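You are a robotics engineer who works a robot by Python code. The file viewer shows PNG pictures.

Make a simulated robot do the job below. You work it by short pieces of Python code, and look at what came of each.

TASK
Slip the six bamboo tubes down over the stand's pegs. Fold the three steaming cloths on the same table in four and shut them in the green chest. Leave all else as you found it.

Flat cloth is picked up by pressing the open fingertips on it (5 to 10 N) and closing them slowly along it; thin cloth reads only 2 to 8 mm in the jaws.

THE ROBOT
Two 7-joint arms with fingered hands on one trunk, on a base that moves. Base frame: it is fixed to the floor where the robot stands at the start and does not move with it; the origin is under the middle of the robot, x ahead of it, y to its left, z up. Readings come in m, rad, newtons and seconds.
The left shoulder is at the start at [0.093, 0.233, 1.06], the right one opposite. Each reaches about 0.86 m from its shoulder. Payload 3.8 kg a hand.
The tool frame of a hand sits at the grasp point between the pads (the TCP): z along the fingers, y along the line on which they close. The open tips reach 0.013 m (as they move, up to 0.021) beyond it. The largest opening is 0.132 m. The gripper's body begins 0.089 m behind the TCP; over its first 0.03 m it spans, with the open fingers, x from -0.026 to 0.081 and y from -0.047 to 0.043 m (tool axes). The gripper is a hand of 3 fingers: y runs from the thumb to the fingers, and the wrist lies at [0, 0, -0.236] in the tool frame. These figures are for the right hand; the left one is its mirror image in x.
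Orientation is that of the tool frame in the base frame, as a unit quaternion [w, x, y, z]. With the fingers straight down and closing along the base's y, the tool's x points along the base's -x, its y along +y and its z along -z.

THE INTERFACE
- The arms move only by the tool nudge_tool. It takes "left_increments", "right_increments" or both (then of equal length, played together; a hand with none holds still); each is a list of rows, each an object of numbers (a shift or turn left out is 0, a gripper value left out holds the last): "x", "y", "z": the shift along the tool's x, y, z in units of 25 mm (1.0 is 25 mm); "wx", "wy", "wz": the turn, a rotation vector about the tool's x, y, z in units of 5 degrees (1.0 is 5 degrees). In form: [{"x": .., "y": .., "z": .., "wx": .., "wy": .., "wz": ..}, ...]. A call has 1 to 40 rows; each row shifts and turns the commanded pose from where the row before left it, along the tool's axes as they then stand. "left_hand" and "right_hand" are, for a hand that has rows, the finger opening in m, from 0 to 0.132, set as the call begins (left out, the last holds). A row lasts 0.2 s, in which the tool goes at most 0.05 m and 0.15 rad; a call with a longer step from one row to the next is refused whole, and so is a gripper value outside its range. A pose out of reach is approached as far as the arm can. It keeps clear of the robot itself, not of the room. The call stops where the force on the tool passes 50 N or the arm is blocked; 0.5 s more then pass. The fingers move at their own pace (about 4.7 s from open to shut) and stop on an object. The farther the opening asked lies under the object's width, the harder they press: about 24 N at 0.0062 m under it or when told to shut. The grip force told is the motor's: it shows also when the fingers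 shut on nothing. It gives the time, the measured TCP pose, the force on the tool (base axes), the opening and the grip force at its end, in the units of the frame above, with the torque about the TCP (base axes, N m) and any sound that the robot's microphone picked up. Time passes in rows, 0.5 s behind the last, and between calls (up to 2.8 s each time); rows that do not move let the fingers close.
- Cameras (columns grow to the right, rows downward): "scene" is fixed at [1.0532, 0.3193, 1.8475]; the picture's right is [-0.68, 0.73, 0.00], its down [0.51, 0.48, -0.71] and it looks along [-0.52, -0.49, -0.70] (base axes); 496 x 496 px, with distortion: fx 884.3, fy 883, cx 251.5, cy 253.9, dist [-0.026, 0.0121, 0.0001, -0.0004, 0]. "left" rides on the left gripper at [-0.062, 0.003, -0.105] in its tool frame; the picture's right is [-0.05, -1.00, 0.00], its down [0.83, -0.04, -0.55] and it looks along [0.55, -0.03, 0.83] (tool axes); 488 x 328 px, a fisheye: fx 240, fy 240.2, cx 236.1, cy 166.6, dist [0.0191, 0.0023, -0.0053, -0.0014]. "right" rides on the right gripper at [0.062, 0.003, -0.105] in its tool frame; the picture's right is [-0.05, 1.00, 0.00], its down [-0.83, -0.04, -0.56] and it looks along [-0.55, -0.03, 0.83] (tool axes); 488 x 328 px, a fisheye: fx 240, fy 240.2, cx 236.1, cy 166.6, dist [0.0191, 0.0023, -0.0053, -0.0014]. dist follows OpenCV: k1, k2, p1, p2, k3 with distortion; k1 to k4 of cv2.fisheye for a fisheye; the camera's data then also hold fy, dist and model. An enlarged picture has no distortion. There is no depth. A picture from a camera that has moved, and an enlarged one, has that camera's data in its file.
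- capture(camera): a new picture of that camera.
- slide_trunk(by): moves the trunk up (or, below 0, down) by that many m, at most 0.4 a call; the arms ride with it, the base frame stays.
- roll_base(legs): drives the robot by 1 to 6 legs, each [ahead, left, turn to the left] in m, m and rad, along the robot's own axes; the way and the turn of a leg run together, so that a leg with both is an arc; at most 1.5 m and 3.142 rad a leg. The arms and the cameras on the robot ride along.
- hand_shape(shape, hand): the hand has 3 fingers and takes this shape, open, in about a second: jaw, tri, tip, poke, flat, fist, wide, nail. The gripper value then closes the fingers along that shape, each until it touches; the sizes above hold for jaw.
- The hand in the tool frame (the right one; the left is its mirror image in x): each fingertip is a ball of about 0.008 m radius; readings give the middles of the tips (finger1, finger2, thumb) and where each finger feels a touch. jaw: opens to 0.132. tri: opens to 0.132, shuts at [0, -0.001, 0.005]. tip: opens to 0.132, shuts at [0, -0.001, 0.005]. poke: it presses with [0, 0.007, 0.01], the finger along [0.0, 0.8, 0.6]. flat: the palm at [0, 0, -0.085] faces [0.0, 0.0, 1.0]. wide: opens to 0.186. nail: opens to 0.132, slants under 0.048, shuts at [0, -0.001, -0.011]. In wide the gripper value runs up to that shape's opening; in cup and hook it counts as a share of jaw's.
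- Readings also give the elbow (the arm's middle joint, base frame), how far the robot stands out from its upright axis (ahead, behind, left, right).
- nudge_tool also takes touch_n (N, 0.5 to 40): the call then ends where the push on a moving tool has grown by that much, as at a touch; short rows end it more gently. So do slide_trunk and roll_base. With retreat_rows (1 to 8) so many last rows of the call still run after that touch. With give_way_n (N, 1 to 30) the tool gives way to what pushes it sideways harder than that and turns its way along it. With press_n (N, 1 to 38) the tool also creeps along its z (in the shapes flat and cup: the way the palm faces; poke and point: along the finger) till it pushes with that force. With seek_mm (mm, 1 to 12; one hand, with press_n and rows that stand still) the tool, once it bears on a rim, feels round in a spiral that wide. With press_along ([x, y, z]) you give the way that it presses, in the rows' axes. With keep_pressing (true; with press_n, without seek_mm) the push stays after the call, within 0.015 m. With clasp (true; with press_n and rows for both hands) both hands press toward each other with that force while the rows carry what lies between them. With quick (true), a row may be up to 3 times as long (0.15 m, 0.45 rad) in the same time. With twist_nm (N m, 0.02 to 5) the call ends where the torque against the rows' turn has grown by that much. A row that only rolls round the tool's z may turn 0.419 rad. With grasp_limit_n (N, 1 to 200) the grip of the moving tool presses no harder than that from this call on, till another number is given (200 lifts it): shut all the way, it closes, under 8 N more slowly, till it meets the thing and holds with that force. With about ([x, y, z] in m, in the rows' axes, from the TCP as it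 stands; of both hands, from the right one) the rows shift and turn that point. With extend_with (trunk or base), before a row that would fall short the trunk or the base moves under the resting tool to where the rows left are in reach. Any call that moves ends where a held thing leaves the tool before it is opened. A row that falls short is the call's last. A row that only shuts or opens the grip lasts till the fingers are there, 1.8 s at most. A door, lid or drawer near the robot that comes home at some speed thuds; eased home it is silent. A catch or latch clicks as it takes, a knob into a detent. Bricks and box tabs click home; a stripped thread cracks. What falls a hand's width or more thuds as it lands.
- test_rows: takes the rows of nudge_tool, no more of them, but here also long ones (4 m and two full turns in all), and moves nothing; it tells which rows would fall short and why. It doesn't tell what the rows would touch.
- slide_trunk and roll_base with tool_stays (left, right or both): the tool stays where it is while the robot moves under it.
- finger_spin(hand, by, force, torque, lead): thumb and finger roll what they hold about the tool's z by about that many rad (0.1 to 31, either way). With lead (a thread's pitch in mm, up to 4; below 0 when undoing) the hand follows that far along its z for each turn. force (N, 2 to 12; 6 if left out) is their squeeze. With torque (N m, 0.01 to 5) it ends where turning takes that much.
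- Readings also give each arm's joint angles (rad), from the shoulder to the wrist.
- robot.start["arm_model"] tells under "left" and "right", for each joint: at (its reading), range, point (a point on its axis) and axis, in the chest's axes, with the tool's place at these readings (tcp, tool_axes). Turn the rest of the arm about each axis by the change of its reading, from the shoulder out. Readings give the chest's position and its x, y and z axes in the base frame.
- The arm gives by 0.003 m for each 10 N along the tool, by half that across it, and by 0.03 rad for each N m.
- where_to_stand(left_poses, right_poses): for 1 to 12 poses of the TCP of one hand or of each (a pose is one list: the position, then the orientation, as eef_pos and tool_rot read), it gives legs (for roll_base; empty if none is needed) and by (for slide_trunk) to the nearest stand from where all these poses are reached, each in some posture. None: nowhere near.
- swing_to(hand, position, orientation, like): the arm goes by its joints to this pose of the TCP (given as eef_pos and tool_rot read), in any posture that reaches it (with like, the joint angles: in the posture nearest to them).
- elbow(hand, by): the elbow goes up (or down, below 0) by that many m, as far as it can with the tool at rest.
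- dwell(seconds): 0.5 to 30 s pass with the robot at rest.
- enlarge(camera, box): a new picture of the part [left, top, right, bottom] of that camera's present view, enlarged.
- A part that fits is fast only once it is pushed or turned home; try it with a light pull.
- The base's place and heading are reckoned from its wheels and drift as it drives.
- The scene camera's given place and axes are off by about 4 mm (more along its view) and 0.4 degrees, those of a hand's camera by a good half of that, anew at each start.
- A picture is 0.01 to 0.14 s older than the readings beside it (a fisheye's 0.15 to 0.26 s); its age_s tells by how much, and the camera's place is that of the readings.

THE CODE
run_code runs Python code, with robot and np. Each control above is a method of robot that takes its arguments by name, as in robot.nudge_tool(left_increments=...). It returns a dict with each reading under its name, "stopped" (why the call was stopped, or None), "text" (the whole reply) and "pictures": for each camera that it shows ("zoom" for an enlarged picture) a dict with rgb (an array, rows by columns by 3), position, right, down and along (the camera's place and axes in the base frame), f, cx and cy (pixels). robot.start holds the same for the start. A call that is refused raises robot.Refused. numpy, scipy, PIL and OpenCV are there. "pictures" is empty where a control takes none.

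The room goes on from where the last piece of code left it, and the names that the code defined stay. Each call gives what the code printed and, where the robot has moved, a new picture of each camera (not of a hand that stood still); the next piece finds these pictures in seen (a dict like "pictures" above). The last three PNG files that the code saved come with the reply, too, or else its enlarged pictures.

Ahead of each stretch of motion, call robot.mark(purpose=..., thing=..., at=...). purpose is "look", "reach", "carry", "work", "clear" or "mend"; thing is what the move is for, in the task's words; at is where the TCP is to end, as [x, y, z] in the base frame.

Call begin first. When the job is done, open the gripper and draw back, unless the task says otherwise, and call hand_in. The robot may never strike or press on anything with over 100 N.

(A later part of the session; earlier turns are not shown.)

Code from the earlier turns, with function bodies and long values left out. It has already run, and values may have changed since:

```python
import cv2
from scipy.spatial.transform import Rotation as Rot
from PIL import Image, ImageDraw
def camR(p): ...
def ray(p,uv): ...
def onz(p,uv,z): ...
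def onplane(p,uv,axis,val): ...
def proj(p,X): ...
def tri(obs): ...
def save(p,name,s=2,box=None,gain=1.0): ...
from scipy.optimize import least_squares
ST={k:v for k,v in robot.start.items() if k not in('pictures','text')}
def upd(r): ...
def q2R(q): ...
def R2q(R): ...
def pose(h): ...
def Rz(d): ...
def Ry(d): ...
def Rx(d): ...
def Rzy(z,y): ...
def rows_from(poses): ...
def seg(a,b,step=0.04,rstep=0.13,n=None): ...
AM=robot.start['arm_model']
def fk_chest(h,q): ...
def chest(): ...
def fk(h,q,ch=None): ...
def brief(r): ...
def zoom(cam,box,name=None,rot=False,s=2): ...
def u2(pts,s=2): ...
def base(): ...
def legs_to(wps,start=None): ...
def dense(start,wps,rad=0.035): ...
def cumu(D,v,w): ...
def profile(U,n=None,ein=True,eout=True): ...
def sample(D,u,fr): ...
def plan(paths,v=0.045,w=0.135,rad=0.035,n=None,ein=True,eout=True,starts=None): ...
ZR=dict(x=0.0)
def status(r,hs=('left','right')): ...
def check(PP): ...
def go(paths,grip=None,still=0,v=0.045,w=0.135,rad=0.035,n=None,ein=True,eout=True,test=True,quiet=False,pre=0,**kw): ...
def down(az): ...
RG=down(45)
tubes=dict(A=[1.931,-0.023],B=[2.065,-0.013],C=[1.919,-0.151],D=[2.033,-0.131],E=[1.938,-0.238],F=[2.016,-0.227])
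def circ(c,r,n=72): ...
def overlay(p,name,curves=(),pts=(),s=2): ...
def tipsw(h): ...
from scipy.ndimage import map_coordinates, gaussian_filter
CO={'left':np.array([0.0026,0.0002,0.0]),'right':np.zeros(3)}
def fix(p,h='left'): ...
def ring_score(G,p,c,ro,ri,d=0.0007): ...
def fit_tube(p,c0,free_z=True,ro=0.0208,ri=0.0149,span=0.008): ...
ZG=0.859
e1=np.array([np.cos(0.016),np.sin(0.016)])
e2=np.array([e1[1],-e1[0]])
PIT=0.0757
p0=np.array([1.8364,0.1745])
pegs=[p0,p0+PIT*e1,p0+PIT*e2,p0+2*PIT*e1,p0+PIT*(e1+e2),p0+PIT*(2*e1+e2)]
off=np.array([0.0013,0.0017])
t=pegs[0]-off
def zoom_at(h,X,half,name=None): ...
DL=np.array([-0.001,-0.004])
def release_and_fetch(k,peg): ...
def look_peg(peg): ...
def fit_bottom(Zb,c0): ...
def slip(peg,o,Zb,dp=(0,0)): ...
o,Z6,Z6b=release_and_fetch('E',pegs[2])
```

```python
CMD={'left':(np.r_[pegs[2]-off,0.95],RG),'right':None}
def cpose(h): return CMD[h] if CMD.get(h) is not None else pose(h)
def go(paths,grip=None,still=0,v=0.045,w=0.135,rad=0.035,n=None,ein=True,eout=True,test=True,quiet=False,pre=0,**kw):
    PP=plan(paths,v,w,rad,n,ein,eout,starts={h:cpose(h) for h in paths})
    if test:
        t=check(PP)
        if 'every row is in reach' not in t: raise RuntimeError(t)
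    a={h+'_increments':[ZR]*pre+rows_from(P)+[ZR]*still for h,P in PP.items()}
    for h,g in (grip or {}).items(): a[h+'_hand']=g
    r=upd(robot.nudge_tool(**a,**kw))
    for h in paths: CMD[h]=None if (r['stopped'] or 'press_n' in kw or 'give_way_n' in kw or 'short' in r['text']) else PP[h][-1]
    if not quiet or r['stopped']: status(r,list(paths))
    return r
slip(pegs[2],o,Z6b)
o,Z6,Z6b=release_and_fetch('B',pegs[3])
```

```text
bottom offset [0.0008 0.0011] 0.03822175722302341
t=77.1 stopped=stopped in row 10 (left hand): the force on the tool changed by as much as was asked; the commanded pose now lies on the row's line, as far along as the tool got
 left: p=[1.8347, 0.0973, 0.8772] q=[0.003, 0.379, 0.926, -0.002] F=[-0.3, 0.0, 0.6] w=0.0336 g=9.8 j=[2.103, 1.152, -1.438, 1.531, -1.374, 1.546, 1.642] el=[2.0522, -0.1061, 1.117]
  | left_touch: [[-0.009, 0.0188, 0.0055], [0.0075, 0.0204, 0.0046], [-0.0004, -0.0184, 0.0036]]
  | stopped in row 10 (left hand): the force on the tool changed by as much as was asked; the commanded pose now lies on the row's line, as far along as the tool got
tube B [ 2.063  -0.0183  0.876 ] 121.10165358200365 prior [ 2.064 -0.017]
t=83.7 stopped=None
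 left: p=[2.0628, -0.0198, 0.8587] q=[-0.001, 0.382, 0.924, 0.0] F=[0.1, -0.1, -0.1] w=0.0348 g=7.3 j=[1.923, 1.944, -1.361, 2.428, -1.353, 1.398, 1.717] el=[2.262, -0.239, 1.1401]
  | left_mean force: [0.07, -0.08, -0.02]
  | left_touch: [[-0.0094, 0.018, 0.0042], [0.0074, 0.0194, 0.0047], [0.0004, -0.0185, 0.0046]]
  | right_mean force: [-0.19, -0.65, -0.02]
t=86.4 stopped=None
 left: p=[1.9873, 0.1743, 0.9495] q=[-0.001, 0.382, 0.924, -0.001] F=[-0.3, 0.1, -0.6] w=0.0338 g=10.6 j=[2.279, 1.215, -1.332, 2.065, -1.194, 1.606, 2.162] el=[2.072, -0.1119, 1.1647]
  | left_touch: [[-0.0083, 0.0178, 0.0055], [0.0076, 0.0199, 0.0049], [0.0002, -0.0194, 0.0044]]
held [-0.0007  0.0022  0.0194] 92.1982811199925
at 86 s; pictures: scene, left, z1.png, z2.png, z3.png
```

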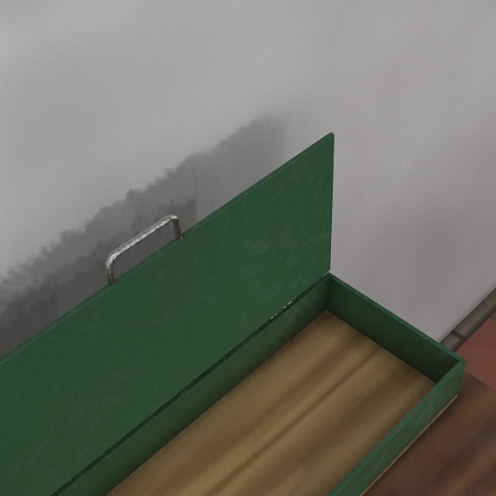

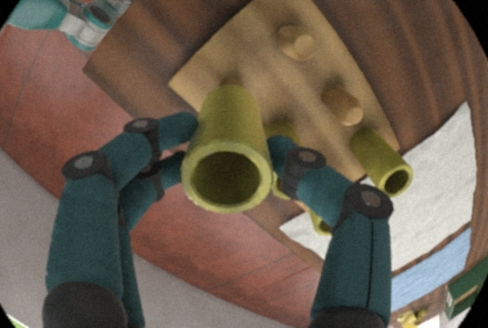

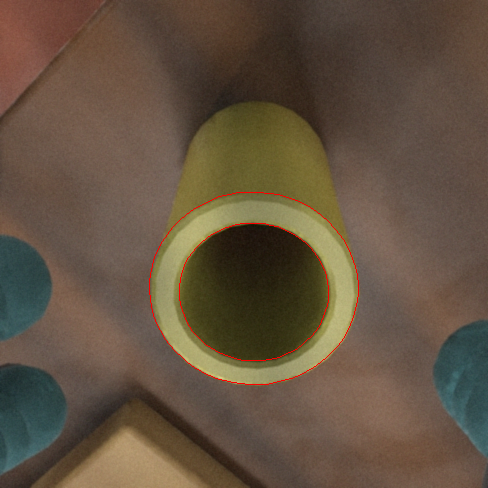

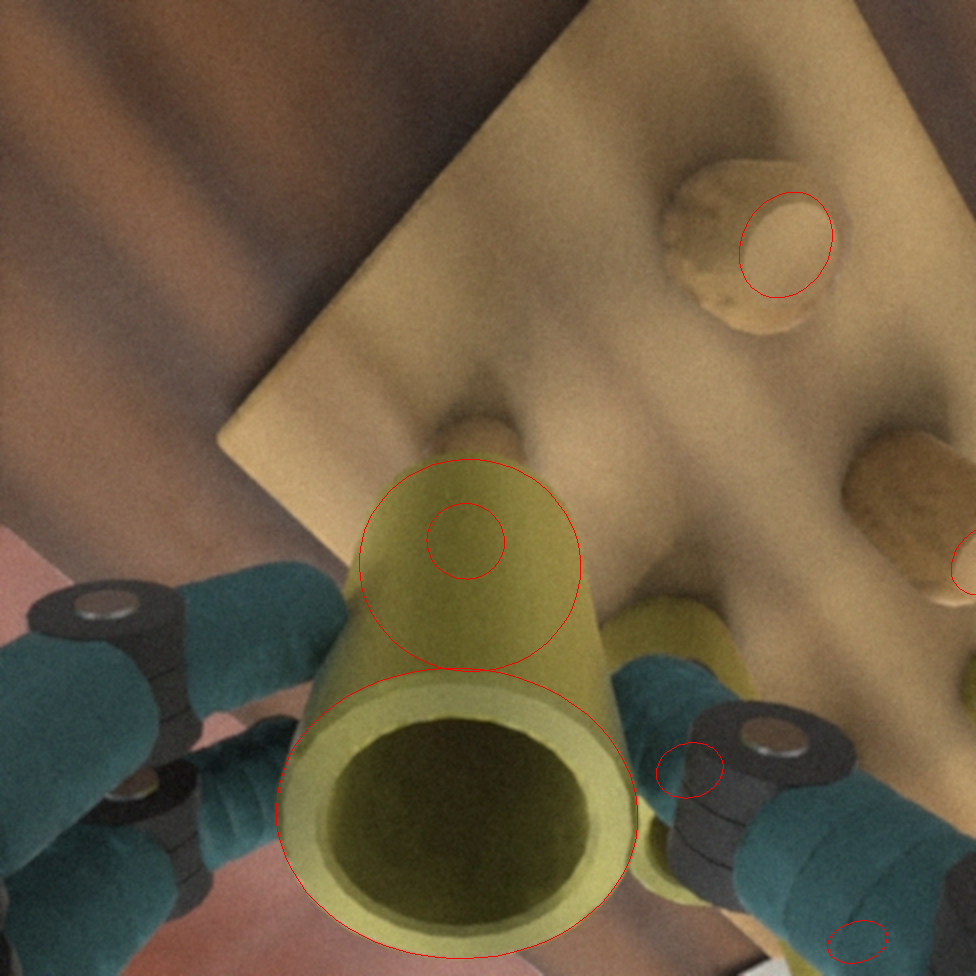

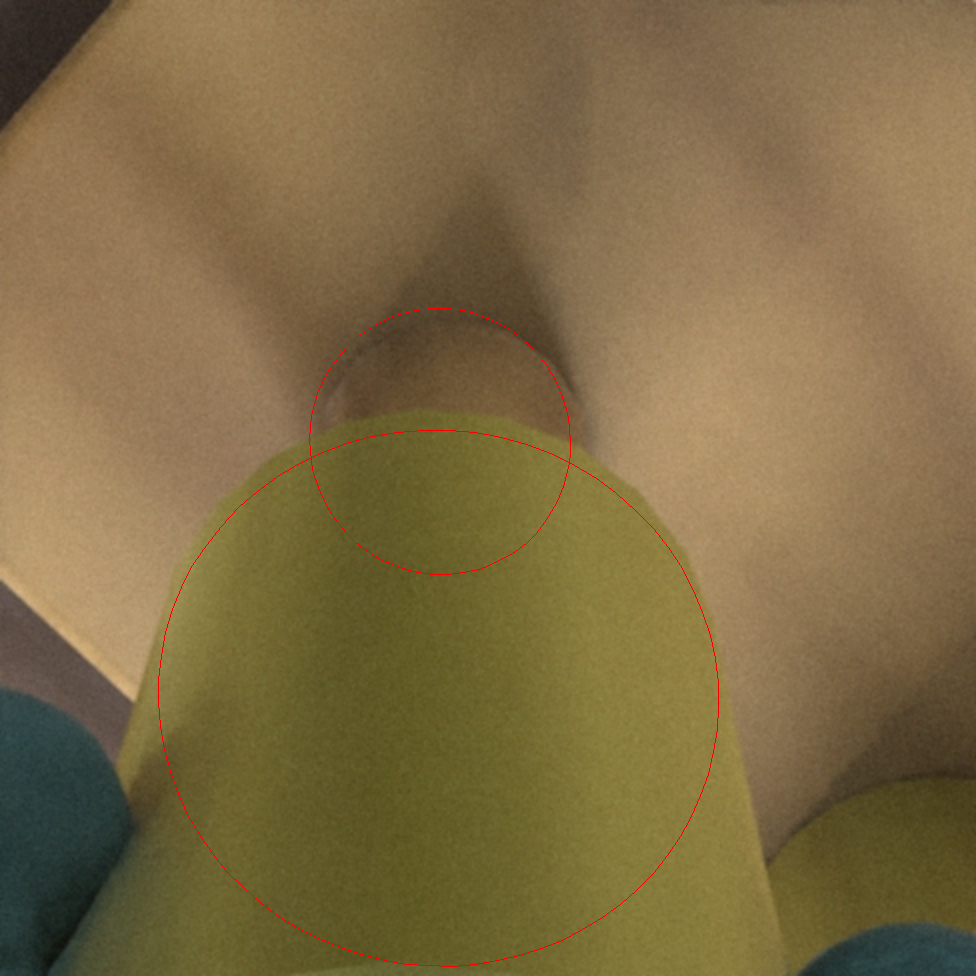

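```python
def cpose(h): return pose(h)
slip(pegs[3],o,Z6b,(-0.0012,0))
o,Z6,Z6b=release_and_fetch('F',pegs[4])
```

```text
bottom offset [0.0005 0.0014] 0.04690687523924743
t=90.2 stopped=stopped in row 10 (left hand): the force on the tool changed by as much as was asked; the commanded pose now lies on the row's line, as far along as the tool got
 left: p=[1.9863, 0.1748, 0.8777] q=[-0.001, 0.383, 0.924, -0.001] F=[0.1, 0.2, 0.7] w=0.0339 g=10.4 j=[2.143, 1.194, -1.388, 2.131, -1.351, 1.492, 2.201] el=[2.0611, -0.114, 1.131]
  | left_touch: [[-0.0088, 0.0178, 0.0045], [0.0076, 0.0206, 0.005], [0.0001, -0.0188, 0.0039]]
  | stopped in row 10 (left hand): the force on the tool changed by as much as was asked; the commanded pose now lies on the row's line, as far along as the tool got
tube F [ 2.0142 -0.2315  0.8753] 104.96044029521195 prior [ 2.015 -0.231]
t=97.2 stopped=None
 left: p=[2.0138, -0.2307, 0.8592] q=[-0.001, 0.383, 0.924, 0.001] F=[0.1, 0.1, -0.3] w=0.0354 g=8.0 j=[1.881, 2.091, -1.539, 1.815, -1.3, 1.382, 0.92] el=[2.3091, -0.2429, 1.1429]
  | left_mean force: [0.03, 0.05, -0.27]
  | left_touch: [[-0.008, 0.021, 0.0053], [0.0088, 0.0191, 0.0048], [-0.0007, -0.0188, 0.0035]]
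  | right_mean force: [-0.46, -0.62, 0.08]
t=100.3 stopped=None
 left: p=[1.9133, 0.0995, 0.9485] q=[0.002, 0.383, 0.924, -0.003] F=[-0.1, 0.0, -0.5] w=0.0343 g=10.3 j=[2.173, 1.304, -1.309, 1.826, -1.274, 1.682, 1.826] el=[2.0859, -0.139, 1.1451]
  | left_touch: [[-0.0085, 0.02, 0.005], [0.0084, 0.0188, 0.0053], [-0.0011, -0.0187, 0.0038]]
held [0.002  0.0007 0.0197] 83.27783119094258
at 100 s; pictures: scene, left, z1.png, z2.png, z3.png
```

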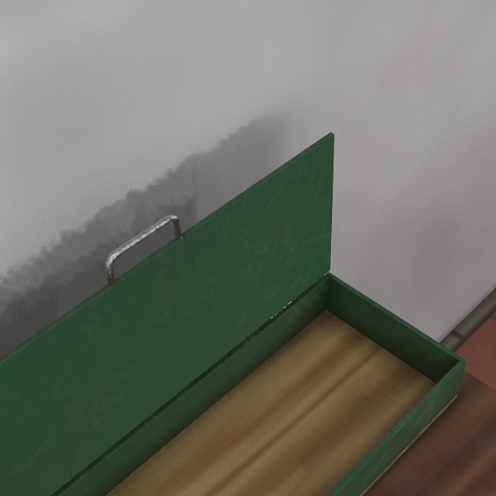

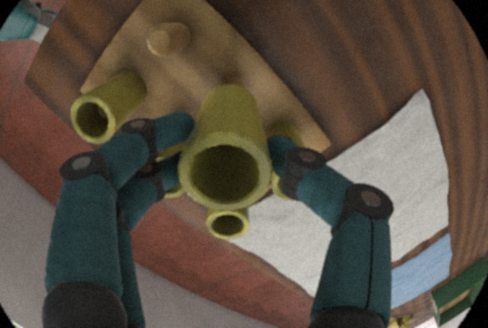

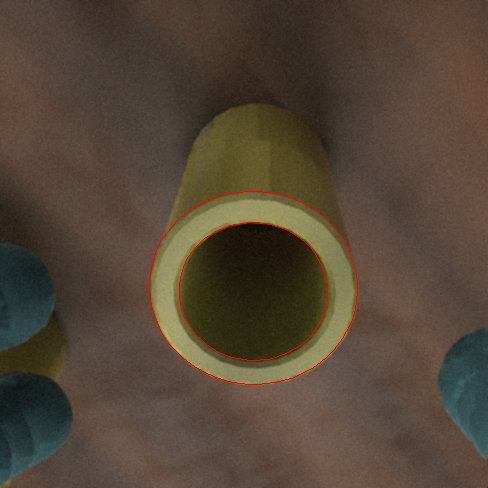

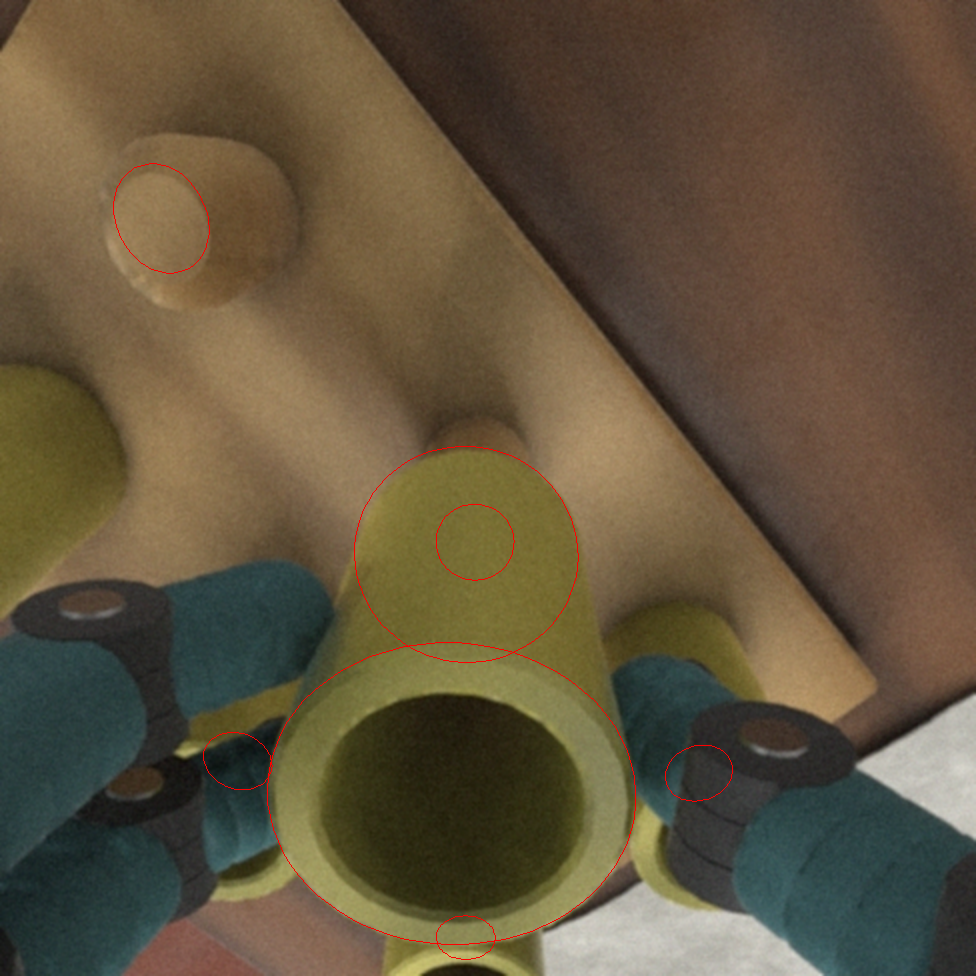

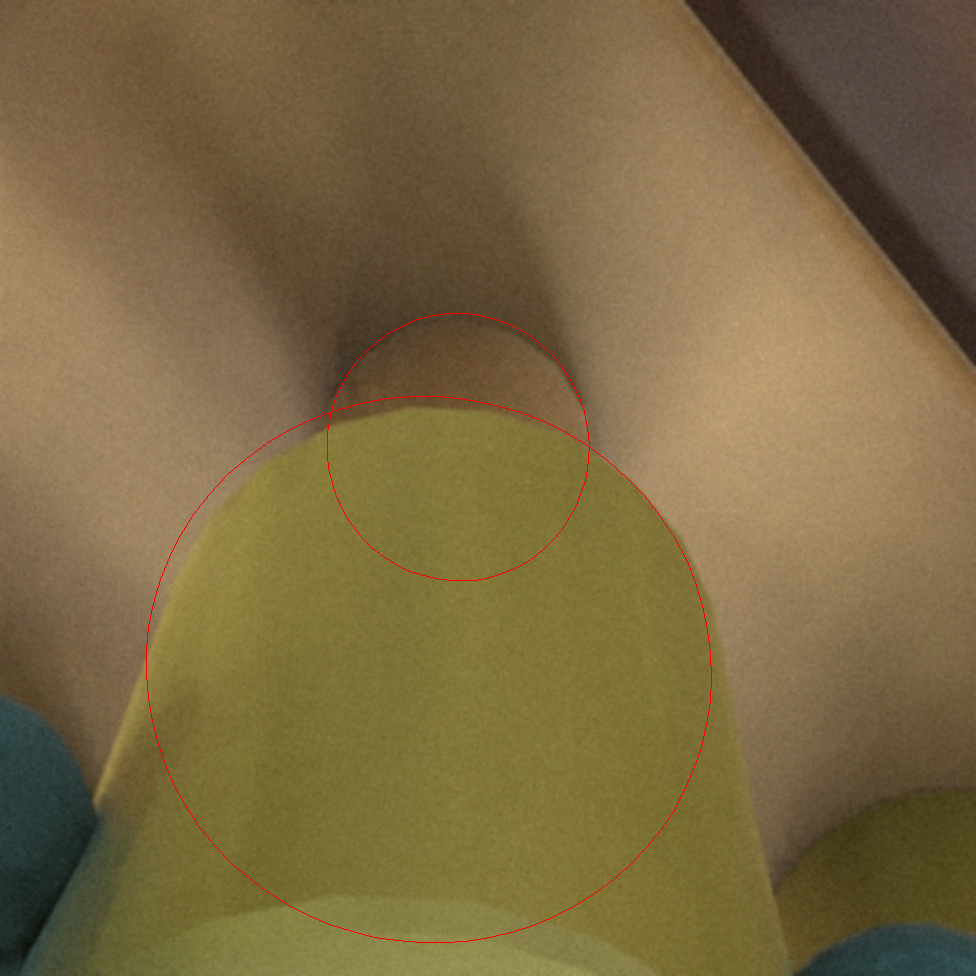

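```python
slip(pegs[4],o,Z6b,(-0.0002,0.0003))
o,Z6,Z6b=release_and_fetch('D',pegs[5])
```

```text
bottom offset [0.0008 0.0007] 0.04200653752319857
t=104.0 stopped=stopped in row 10 (left hand): the force on the tool changed by as much as was asked; the commanded pose now lies on the row's line, as far along as the tool got
 left: p=[1.9116, 0.0993, 0.8777] q=[-0.001, 0.383, 0.924, 0.0] F=[-0.2, 0.0, -0.2] w=0.0348 g=9.9 j=[2.037, 1.302, -1.34, 1.89, -1.384, 1.546, 1.845] el=[2.0829, -0.146, 1.116]
  | left_touch: [[-0.0084, 0.0198, 0.0048], [0.0091, 0.0188, 0.0051], [-0.0008, -0.0185, 0.0037]]
  | stopped in row 10 (left hand): the force on the tool changed by as much as was asked; the commanded pose now lies on the row's line, as far along as the tool got
tube D [ 2.0314 -0.1354  0.8748] 123.07058849061912 prior [ 2.032 -0.135]
t=110.4 stopped=None
 left: p=[2.0315, -0.1354, 0.8589] q=[-0.001, 0.383, 0.924, 0.0] F=[0.0, -0.1, -0.3] w=0.0331 g=9.7 j=[1.878, 2.084, -1.457, 2.126, -1.335, 1.374, 1.253] el=[2.3071, -0.242, 1.1459]
  | left_mean force: [0.0, -0.04, -0.23]
  | left_touch: [[-0.0079, 0.0198, 0.0045], [0.0094, 0.0195, 0.0052], [-0.001, -0.0193, 0.0041]]
  | right_mean force: [-0.29, -0.62, -0.13]
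t=113.0 stopped=None
 left: p=[1.9879, 0.1002, 0.949] q=[0.003, 0.383, 0.924, -0.003] F=[-0.1, 0.2, -0.5] w=0.033 g=10.2 j=[2.129, 1.417, -1.196, 2.114, -1.21, 1.688, 2.014] el=[2.112, -0.166, 1.1429]
  | left_touch: [[-0.0084, 0.0191, 0.0047], [0.0094, 0.019, 0.0051], [-0.0007, -0.0185, 0.0044]]
held [0.0006 0.0018 0.0195] 85.41786702601601
at 113 s; pictures: scene, left, z1.png, z2.png, z3.png
```

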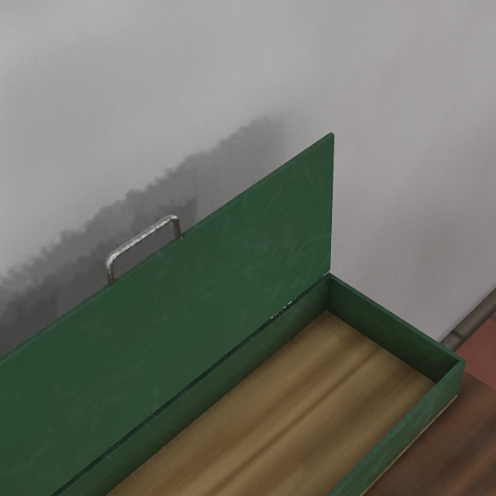

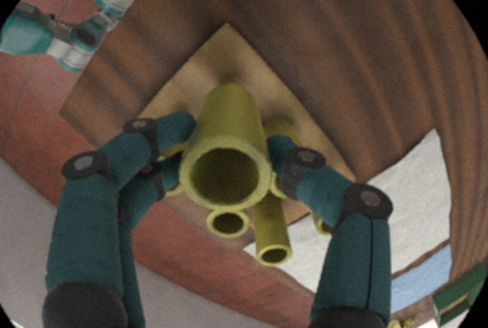

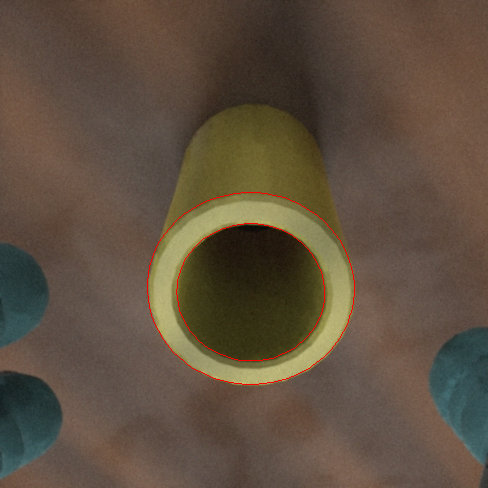

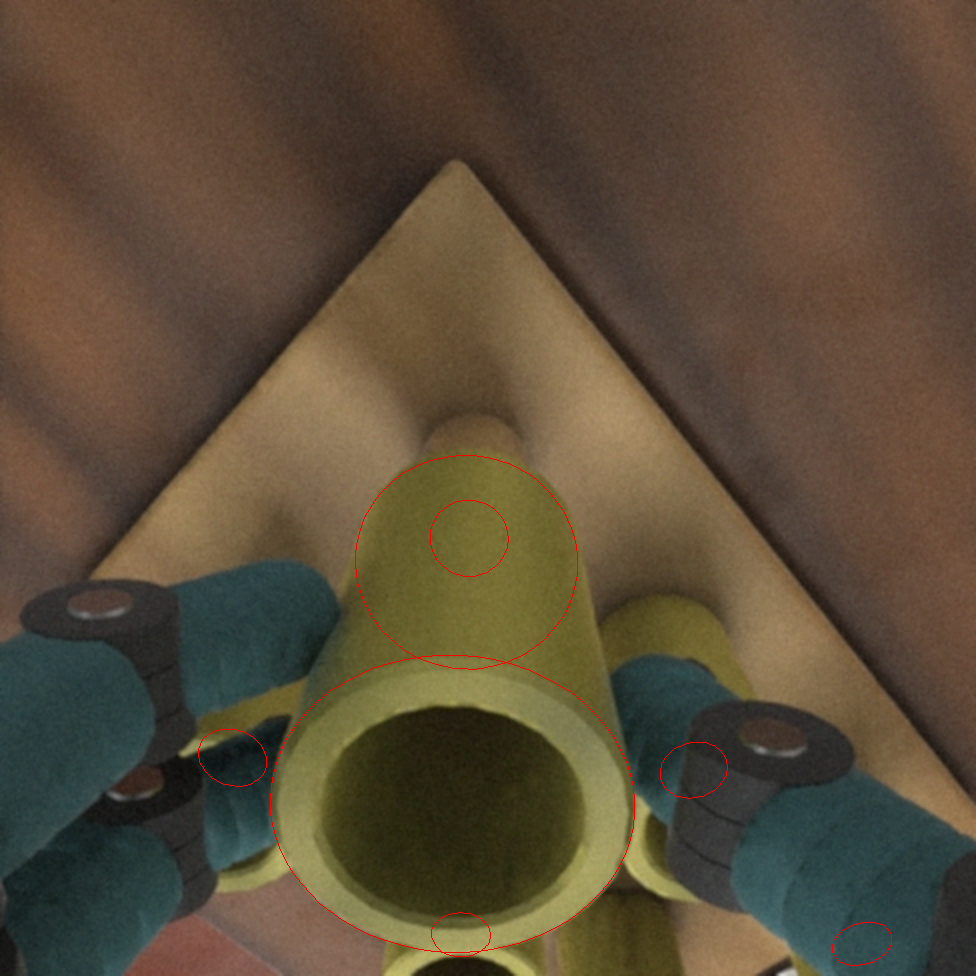

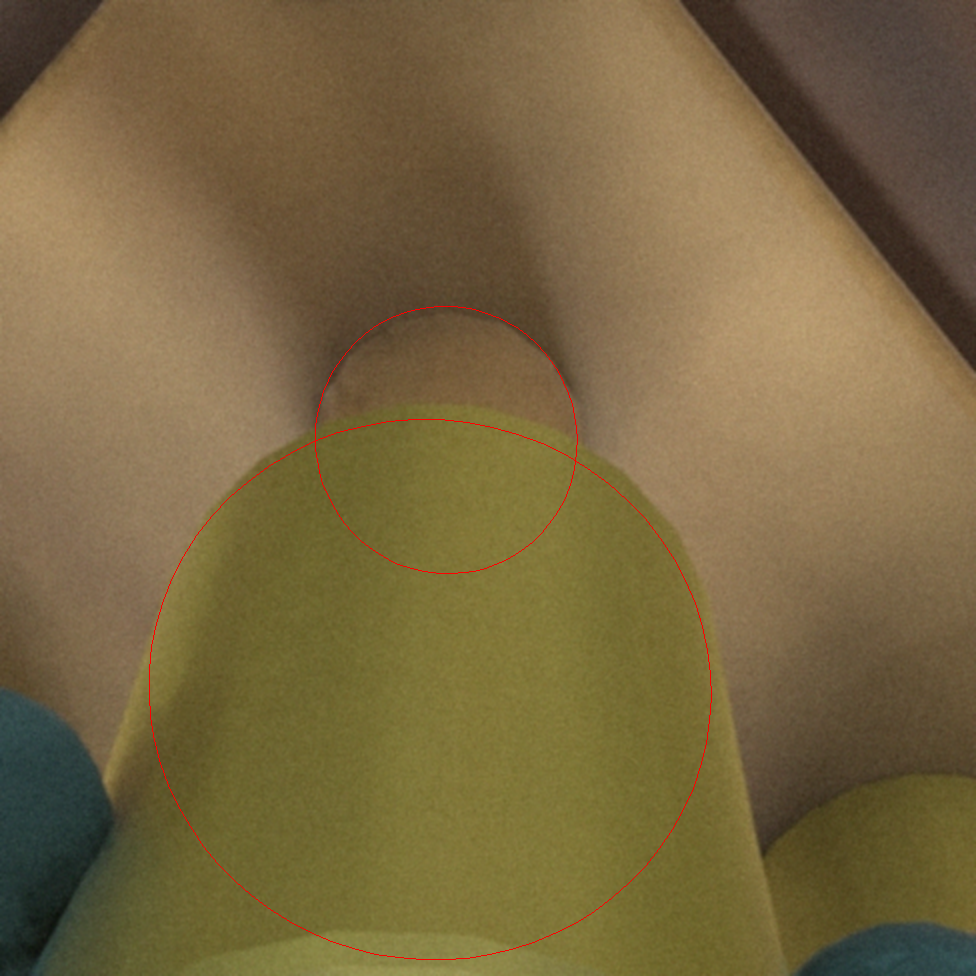

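```python
slip(pegs[5],o,Z6b,(-0.0004,0.0003))
robot.mark(purpose='clear',thing='bamboo tube',at=[*pose('left')[0][:2],1.08])
r=upd(robot.nudge_tool(left_increments=[ZR],left_hand=0.054)); status(r)
```

```text
bottom offset [0.001  0.0006] 0.04195753374676541
t=116.8 stopped=stopped in row 10 (left hand): the force on the tool changed by as much as was asked; the commanded pose now lies on the row's line, as far along as the tool got
 left: p=[1.9875, 0.1011, 0.8782] q=[0.001, 0.383, 0.924, 0.002] F=[-0.6, -0.2, 0.3] w=0.0329 g=9.9 j=[2.004, 1.417, -1.276, 2.185, -1.353, 1.532, 2.025] el=[2.1111, -0.1721, 1.1191]
  | left_touch: [[-0.0086, 0.02, 0.0052], [0.0082, 0.019, 0.0045], [-0.001, -0.0188, 0.0041]]
  | stopped in row 10 (left hand): the force on the tool changed by as much as was asked; the commanded pose now lies on the row's line, as far along as the tool got
t=117.9 stopped=None
 left: p=[1.9875, 0.101, 0.8782] q=[0.001, 0.383, 0.924, 0.002] F=[-0.2, -0.1, -0.2] w=0.0532 g=0.2 j=[2.004, 1.417, -1.276, 2.185, -1.353, 1.532, 2.025] el=[2.1111, -0.1721, 1.1191]
 right: p=[2.1669, 0.5796, 1.1363] q=[0.0, 1.0, -0.005, 0.001] F=[-0.4, -0.6, 0.0] w=0.1318 g=0.0 j=[2.796, -0.222, 1.178, 2.15, 0.559, 2.009, -0.161] el=[2.1379, 0.3221, 1.2233]
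  | left_mean force: [-0.29, -0.1, 0.02]
  | right_mean force: [-0.36, -0.66, -0.07]
at 118 s; pictures: scene, left
```

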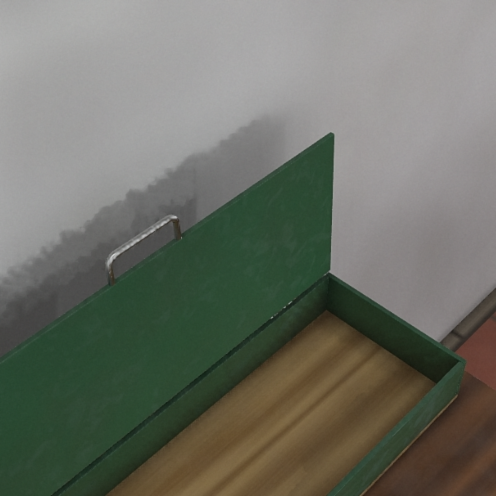

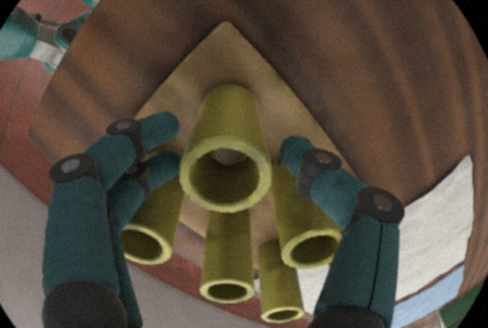

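```python
def rb(f,l,z):
    b=base(); c,s=np.cos(b[2]),np.sin(b[2]); return np.array([b[0]+c*f-s*l,b[1]+s*f+c*l,z])
def hd(): return np.degrees(base()[2])
p=pose('left')[0]
paths={'left':[(np.r_[p[:2],0.94],RG),(rb(0.45,0.17,1.06),down(hd()+180))],'right':[(rb(0.45,-0.17,1.06),down(hd()+180))]}
print(check(plan(paths)))
r=go(paths,grip={'right':0.05},still=0)
```

```text
every row is in reach
left fingertips at the last pose, as now bent (base frame): [[1.999, 0.124, 1.055], [1.999, 0.148, 1.055], [1.928, 0.137, 1.056]]
right fingertips at the last pose, as now bent (base frame): [[2.04, 0.488, 1.055], [2.04, 0.464, 1.055], [1.891, 0.477, 1.056]]
t=121.2 stopped=None
 left: p=[1.9637, 0.1358, 1.0608] q=[-0.002, 0.712, 0.702, -0.001] F=[-0.2, 0.1, -0.2] w=0.0534 g=0.1 j=[2.403, 1.253, -1.222, 1.806, -1.072, 1.871, 1.187] el=[2.0901, -0.116, 1.1949]
 right: p=[1.9662, 0.4768, 1.0601] q=[0.001, 0.711, 0.703, 0.0] F=[-0.4, -0.5, 0.2] w=0.0493 g=0.0 j=[2.909, -0.393, 1.93, 1.798, 1.086, 1.852, -0.836] el=[2.1722, 0.2829, 1.2009]
at 121 s; pictures: scene, right, left
```

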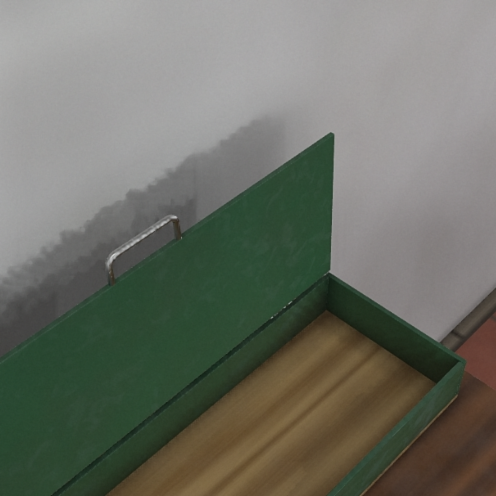

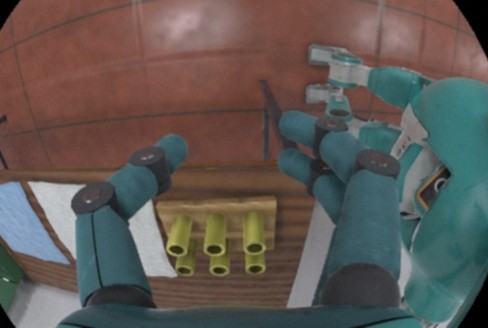

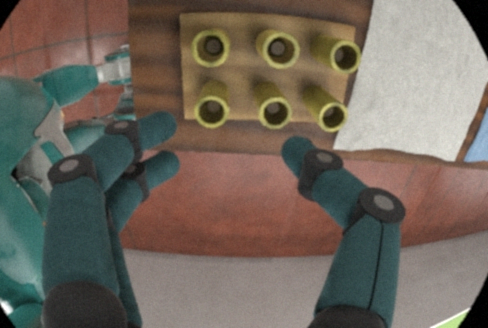

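```python
L=legs_to([(2.20,0.70,4.05),(1.585,0.61,1.5*np.pi-0.022)]); print(L)
robot.mark(purpose='reach',thing='white steaming cloth',at=[1.75,0.16,1.06])
r=upd(robot.roll_base(legs=L)); status(r); print(base())
```

```text
[[0.0215, -0.4678, 0.918], [0.2962, -0.5586, 0.6404]]
t=130.9 stopped=None
 left: p=[1.7327, 0.162, 1.0602] q=[-0.001, 0.019, 1.0, -0.002] F=[-0.2, 0.0, 0.1] w=0.0534 g=0.0 j=[2.402, 1.253, -1.222, 1.806, -1.072, 1.869, 1.189] el=[1.988, 0.281, 1.1949]
 right: p=[1.3925, 0.1731, 1.0597] q=[0.001, 0.02, 1.0, 0.0] F=[0.5, -0.4, 0.2] w=0.0493 g=0.1 j=[2.909, -0.393, 1.93, 1.799, 1.087, 1.852, -0.834] el=[1.592, 0.3738, 1.2011]
[ 1.5813  0.6182 -1.61  ]
at 131 s; pictures: scene, right, left
```

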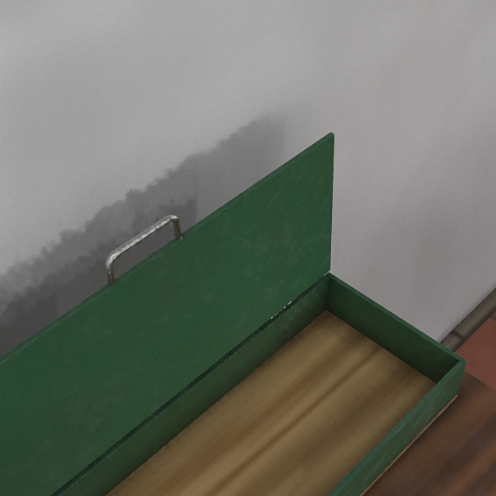

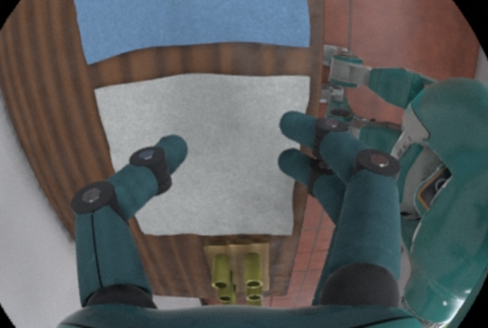

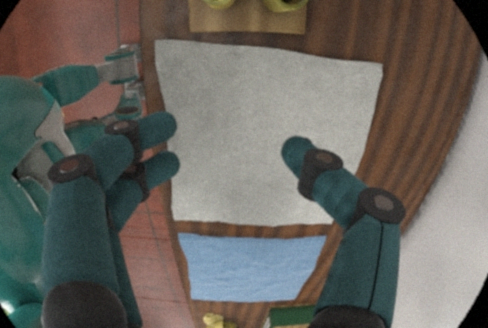

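```python
def ortho(p,xr,yr,z,res=0.001):
    xs=np.arange(xr[1],xr[0],-res); ys=np.arange(yr[0],yr[1],res)
    X,Y=np.meshgrid(xs,ys); uv=proj(p,np.c_[X.ravel(),Y.ravel(),np.full(X.size,z)]).astype(np.float32)
    return cv2.remap(p['rgb'],uv[:,0].reshape(X.shape),uv[:,1].reshape(X.shape),cv2.INTER_CUBIC,borderValue=(0,0,0))
def grid(im,xr,yr,res,step=0.05,pts=()):
    I=Image.fromarray(im); d=ImageDraw.Draw(I,'RGBA')
    for x in np.arange(np.ceil(xr[0]/step)*step,xr[1],step):
        u=(xr[1]-x)/res; d.line([(u,0),(u,I.height)],fill=(255,0,0,70)); d.text((u+2,2),f'{x:.2f}',fill=(255,255,0,255))
    for y in np.arange(np.ceil(yr[0]/step)*step,yr[1],step):
        v=(y-yr[0])/res; d.line([(0,v),(I.width,v)],fill=(255,0,0,70)); d.text((2,v+2),f'{y:.2f}',fill=(255,255,0,255))
    for q in pts:
        u=(xr[1]-q[0])/res;v=(q[1]-yr[0])/res; d.line([(u-5,v),(u+5,v)],fill=(255,0,255,255)); d.line([(u,v-5),(u,v+5)],fill=(255,0,255,255))
    return I
def cap(h): return fix(robot.capture(camera=h)['pictures'][h],h)
def topview(ps,xr,yr,z,name,res=0.0007,pts=(),step=0.05):
    ims=[grid(ortho(p,xr,yr,z,res),xr,yr,res,step,pts) for p in ps]
    W=Image.new('RGB',(sum(i.width for i in ims)+4*(len(ims)-1),ims[0].height)); x=0
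    for i in ims: W.paste(i,(x,0)); x+=i.width+4
    W.save(name)
Zr=zoom('right',[140,70,340,230]); overlay(Zr,'z1.png',[],list(tipsw('right')))
PL,PR=cap('left'),cap('right')
topview([PL,PR],(1.33,1.85),(-0.16,0.36),0.797,'z2.png')
print(Zr['f'])
```

```text
522.8
at 131 s; pictures: z1.png, z2.png
```

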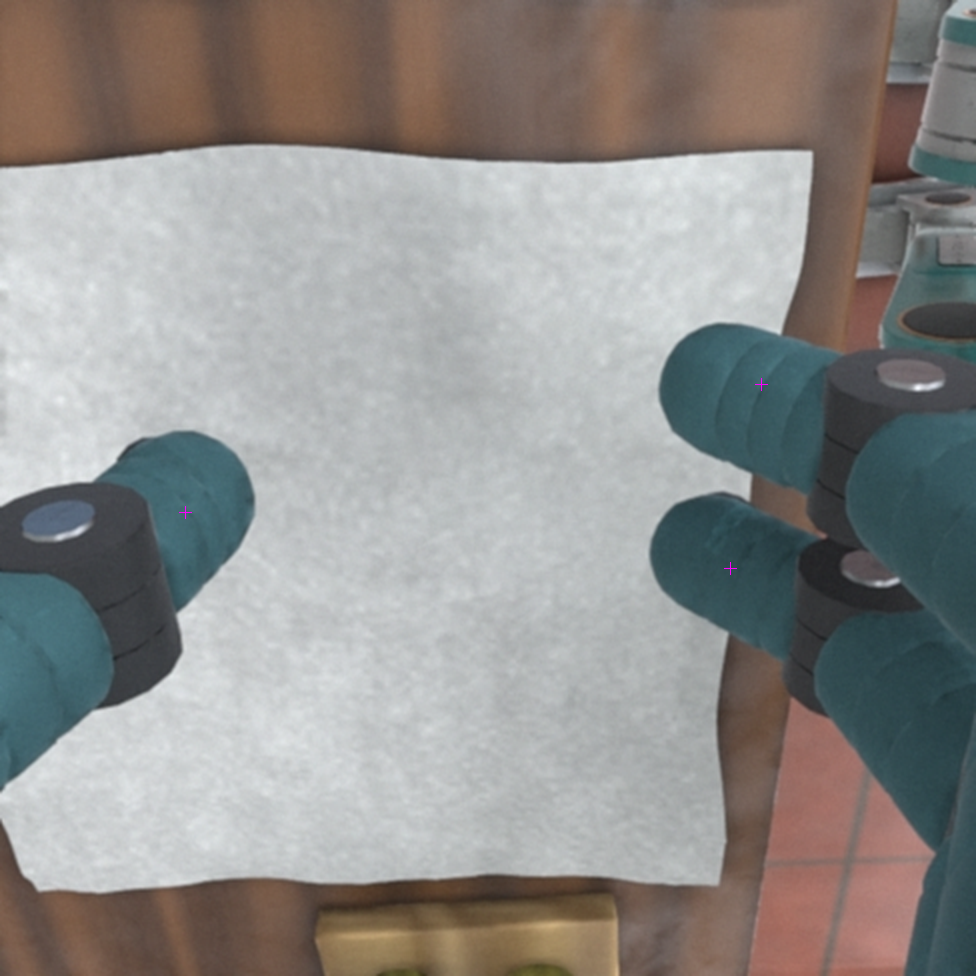

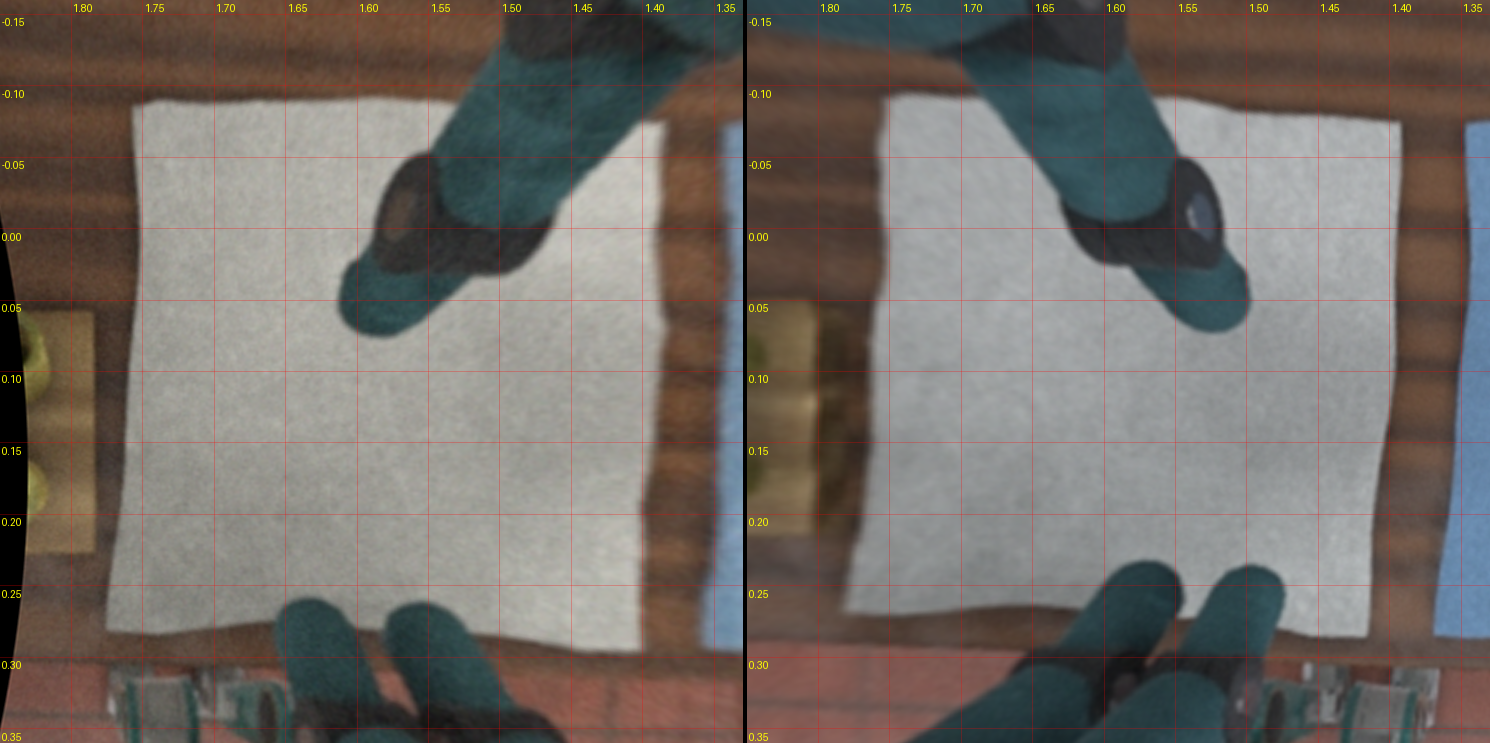

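```python
CO['right']=np.array([0.0011,0.0009,0])
W=dict(FL=np.array([1.756,-0.087]),FR=np.array([1.391,-0.075]),NL=np.array([1.775,0.277]),NR=np.array([1.411,0.287]))
ey=(W['NL']+W['NR']-W['FL']-W['FR']); ey/=np.linalg.norm(ey); ex=np.array([ey[1],-ey[0]]); print(ex,ey)
azc=np.degrees(np.arctan2(ey[1],ey[0])); RC=down(azc)
gL=W['FL']-0.024*ex+0.037*ey; gR=W['FR']+0.024*ex+0.037*ey
print(gL,gR,azc)
print(robot.where_to_stand(left_poses=[[*gL,0.808,*R2q(RC)]],right_poses=[[*gR,0.808,*R2q(RC)]])['text'])
print(check(plan({'left':[(np.r_[gL,0.9],RC),np.r_[gL,0.808]]})))
```

```text
[ 0.9986 -0.0536] [0.0536 0.9986]
[ 1.734  -0.0488] [ 1.417  -0.0393] 86.92508306938409
legs: [[0.075, 0.0, 0.0]]
by: -0.1
every row is in reach
left fingertips at the last pose, as now bent (base frame): [[1.748, -0.015, 0.803], [1.724, -0.013, 0.803], [1.732, -0.085, 0.804]]
at 131 s; pictures: scene
```

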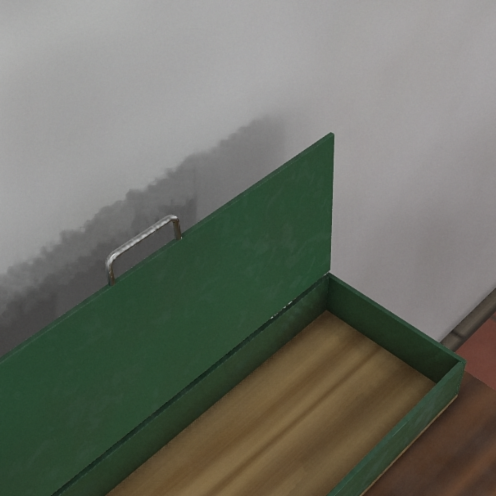

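```python
def chest_at(b,ref=None):
    b0=base(); c,C=chest(); Rr=Rz(np.degrees(b[2]-b0[2])); return np.r_[b[:2],0]+Rr@(c-np.r_[b0[:2],0]),Rr@C
def ik(h,p,R,q0,ch=None,wq=0.003):
    rg=np.array(AM[h]['range']); ch=ch if ch is not None else chest(); q0=np.clip(q0,rg[:,0]+0.021,rg[:,1]-0.021)
    def f(q):
        pp,RR,_=fk(h,q,ch); E=R.T@RR
        return np.r_[(pp-p),0.3*Rot.from_matrix(E).as_rotvec(),wq*(q-q0)]
    o=least_squares(f,q0,bounds=(rg[:,0]+0.02,rg[:,1]-0.02),max_nfev=60)
    return o.x,float(np.linalg.norm(o.fun[:6]))
def mirror(q): return np.array(q)*[1,1,-1,1,-1,1,1]
qL=np.array(ST['left_joint angles'])
for h,g,q0 in(('left',gL,qL),('right',gR,mirror(qL))):
    for d,z in((0,0.9),(0,0.808),(0.16,0.97),(0.31,0.82)):
        q,e=ik(h,np.r_[g+d*ey,z],RC,q0); print(h,d,z,q,round(e,4),fk(h,q)[2][3])
```

```text
left 0 0.9 [ 2.1573  0.8586 -1.4328  0.9926 -1.3854  1.6259  0.5923] 0.0001 [1.8895 0.2059 1.1144]
left 0 0.808 [ 2.0195  0.8399 -1.4658  1.0364 -1.4316  1.4682  0.6152] 0.0001 [1.8948 0.2021 1.0707]
left 0.16 0.97 [ 2.2288  1.242  -1.3016  1.7874 -1.2419  1.7118  1.0574] 0.0 [1.993  0.2663 1.1551]
left 0.31 0.82 [ 1.9607  1.3986 -1.3912  2.4724 -1.5129  1.3994  1.4986] 0.0001 [2.0435 0.2957 1.1054]
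right 0 0.9 [2.9471 0.7845 2.5456 2.4933 2.2421 0.927  2.982 ] 0.4274 [1.2593 0.3258 1.2985]
right 0 0.808 [2.9471 0.9619 2.5456 2.4933 2.1953 0.8362 2.982 ] 0.4197 [1.2058 0.342  1.2862]
right 0.16 0.97 [ 1.9502  0.9884 -0.8425  1.7336 -1.4385  1.9871  1.2397] 0.0001 [1.1858 0.2493 1.0823]
right 0.31 0.82 [2.9471 1.4717 2.5456 2.4933 2.1512 0.3492 2.982 ] 0.2708 [1.0814 0.4173 1.2129]
at 131 s; pictures: none, as the robot has not moved
```

```python
qR=np.array(ST['right_joint angles'])
qT,e=ik('right',np.r_[gR,0.9],RC,[2.157,0.859,-1.433,0.993,-1.385,1.626,0.592]); print(qT,e)
for t in np.linspace(0,1,11):
    p_,R_,pts=fk('right',qR+(qT-qR)*t); print(round(t,1),p_,R_[:,2],pts[3])
print(check(plan({'right':[(np.r_[gR,0.9],RC),np.r_[gR,0.808],np.r_[gR+0.16*ey,0.97],np.r_[gR+0.31*ey,0.82]]})))
```

```text
[ 2.1773  0.7601 -1.4353  0.9274 -1.3839  1.6271  0.6618] 8.904716827934995e-06
0.0 [1.3923 0.1731 1.0603] [ 0.0011  0.0006 -1.0001] [1.5918 0.374  1.2012]
0.1 [1.2872 0.2082 1.1494] [-0.2875  0.0093 -0.9578] [1.5637 0.348  1.2151]
0.2 [1.2192 0.2886 1.2425] [-0.5228  0.1639 -0.8367] [1.5345 0.3244 1.2232]
0.3 [1.2156 0.3917 1.3301] [-0.6107  0.4337 -0.6626] [1.5052 0.3032 1.2257]
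0.4 [1.2873 0.4802 1.3977] [-0.4915  0.7252 -0.4824] [1.476  0.2837 1.2227]
0.5 [1.4187 0.5147 1.4273] [-0.1824  0.9166 -0.3561] [1.4467 0.2658 1.2145]
0.6 [1.5676 0.4702 1.4026] [ 0.2109  0.9168 -0.3393] [1.4166 0.2495 1.2013]
0.7 [1.6773 0.3509 1.3174] [ 0.5271  0.7171 -0.4561] [1.3847 0.2355 1.1837]
0.8 [1.6975 0.1916 1.1828] [ 0.6183  0.4048 -0.6737] [1.35   0.225  1.1625]
0.9 [1.6055 0.0454 1.0293] [ 0.4222  0.1241 -0.898 ] [1.3122 0.2196 1.1387]
1.0 [ 1.4169 -0.0393  0.9   ] [-0.      0.     -1.0001] [1.2713 0.2209 1.114 ]
right hand would fall short: row 14, 15, 16, 17, 18, 19 (row 14: joint 1, 2 at its end (1 is at the shoulder); short by 0.004 m and 0.0 rad; another posture of the arm reaches the last pose; with extend_with the robot looks for a place from which the rows are in reach)
right fingertips at the last pose, as now bent (base frame): [[1.423, 0.304, 0.815], [1.447, 0.302, 0.815], [1.431, 0.236, 0.816]]
at 131 s; pictures: scene
```

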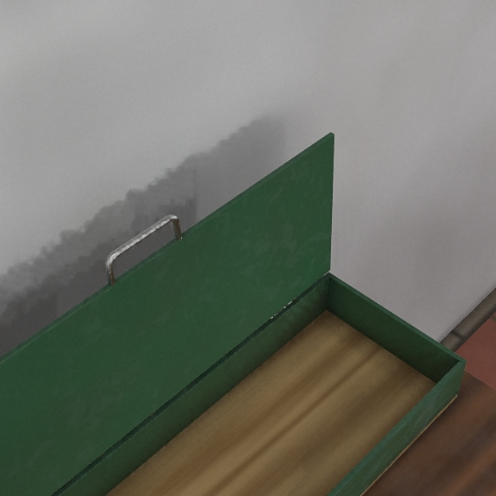

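```python
robot.mark(purpose='reach',thing='white steaming cloth',at=[*gR,0.81])
try:
    r=upd(robot.swing_to(hand='right',position=[*map(float,gR),0.90],orientation=R2q(RC),like=[float(x) for x in qT])); status(r)
except robot.Refused as e: print('refused',e)
```

```text
t=138.0 stopped=None
 left: p=[1.7323, 0.1618, 1.0601] q=[-0.001, 0.019, 1.0, -0.002] F=[0.1, 0.1, -0.2] w=0.0534 g=0.1 j=[2.402, 1.253, -1.222, 1.806, -1.072, 1.869, 1.189] el=[1.988, 0.281, 1.1949]
 right: p=[1.4161, -0.0391, 0.901] q=[0.0, 0.028, 1.0, 0.0] F=[0.6, -0.6, 0.0] w=0.0495 g=0.0 j=[2.166, 0.761, -1.405, 0.93, -1.407, 1.642, 0.667] el=[1.2699, 0.2202, 1.1109]
at 138 s; pictures: scene, right
```

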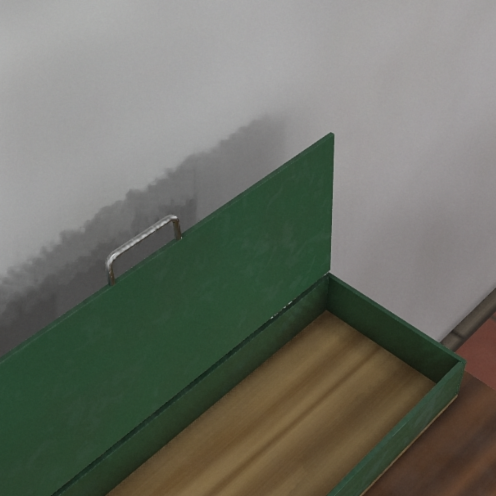

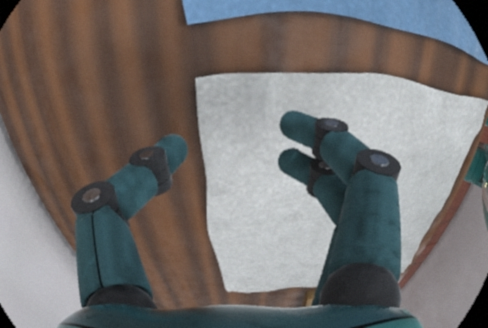

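```python
robot.mark(purpose='reach',thing='white steaming cloth',at=[*gL,0.81])
r=go({'left':[(np.r_[gL,0.88],RC),np.r_[gL,0.835]],'right':[(np.r_[gR,0.835],RC)]},grip={'left':0.045,'right':0.045},still=1,rad=0.04)
def handviews(name,z=0.798,half=0.09,res=0.0003,hs=('left','right'),step=0.02):
    ims=[]
    for h in hs:
        p,R=pose(h); P=cap(h); xr=(p[0]-half,p[0]+half); yr=(p[1]-half,p[1]+half)
        ims.append(grid(ortho(P,xr,yr,z,res),xr,yr,res,step,list(tipsw(h))))
    Wd=Image.new('RGB',(sum(i.width for i in ims)+4,ims[0].height)); x=0
    for i in ims: Wd.paste(i,(x,0)); x+=i.width+4
    Wd.save(name)
handviews('z1.png')
```

```text
t=140.3 stopped=None
 left: p=[1.7347, -0.0488, 0.8346] q=[0.002, 0.028, 1.0, 0.001] F=[0.0, 0.1, -0.1] w=0.0435 g=0.1 j=[2.023, 0.845, -1.377, 1.031, -1.477, 1.553, 0.614] el=[1.895, 0.202, 1.075]
 right: p=[1.4175, -0.0394, 0.8342] q=[0.0, 0.024, 1.0, 0.001] F=[0.6, -0.4, 0.1] w=0.0459 g=0.0 j=[2.065, 0.75, -1.422, 0.972, -1.445, 1.532, 0.682] el=[1.2651, 0.2181, 1.0779]
at 140 s; pictures: scene, right, left, z1.png
```

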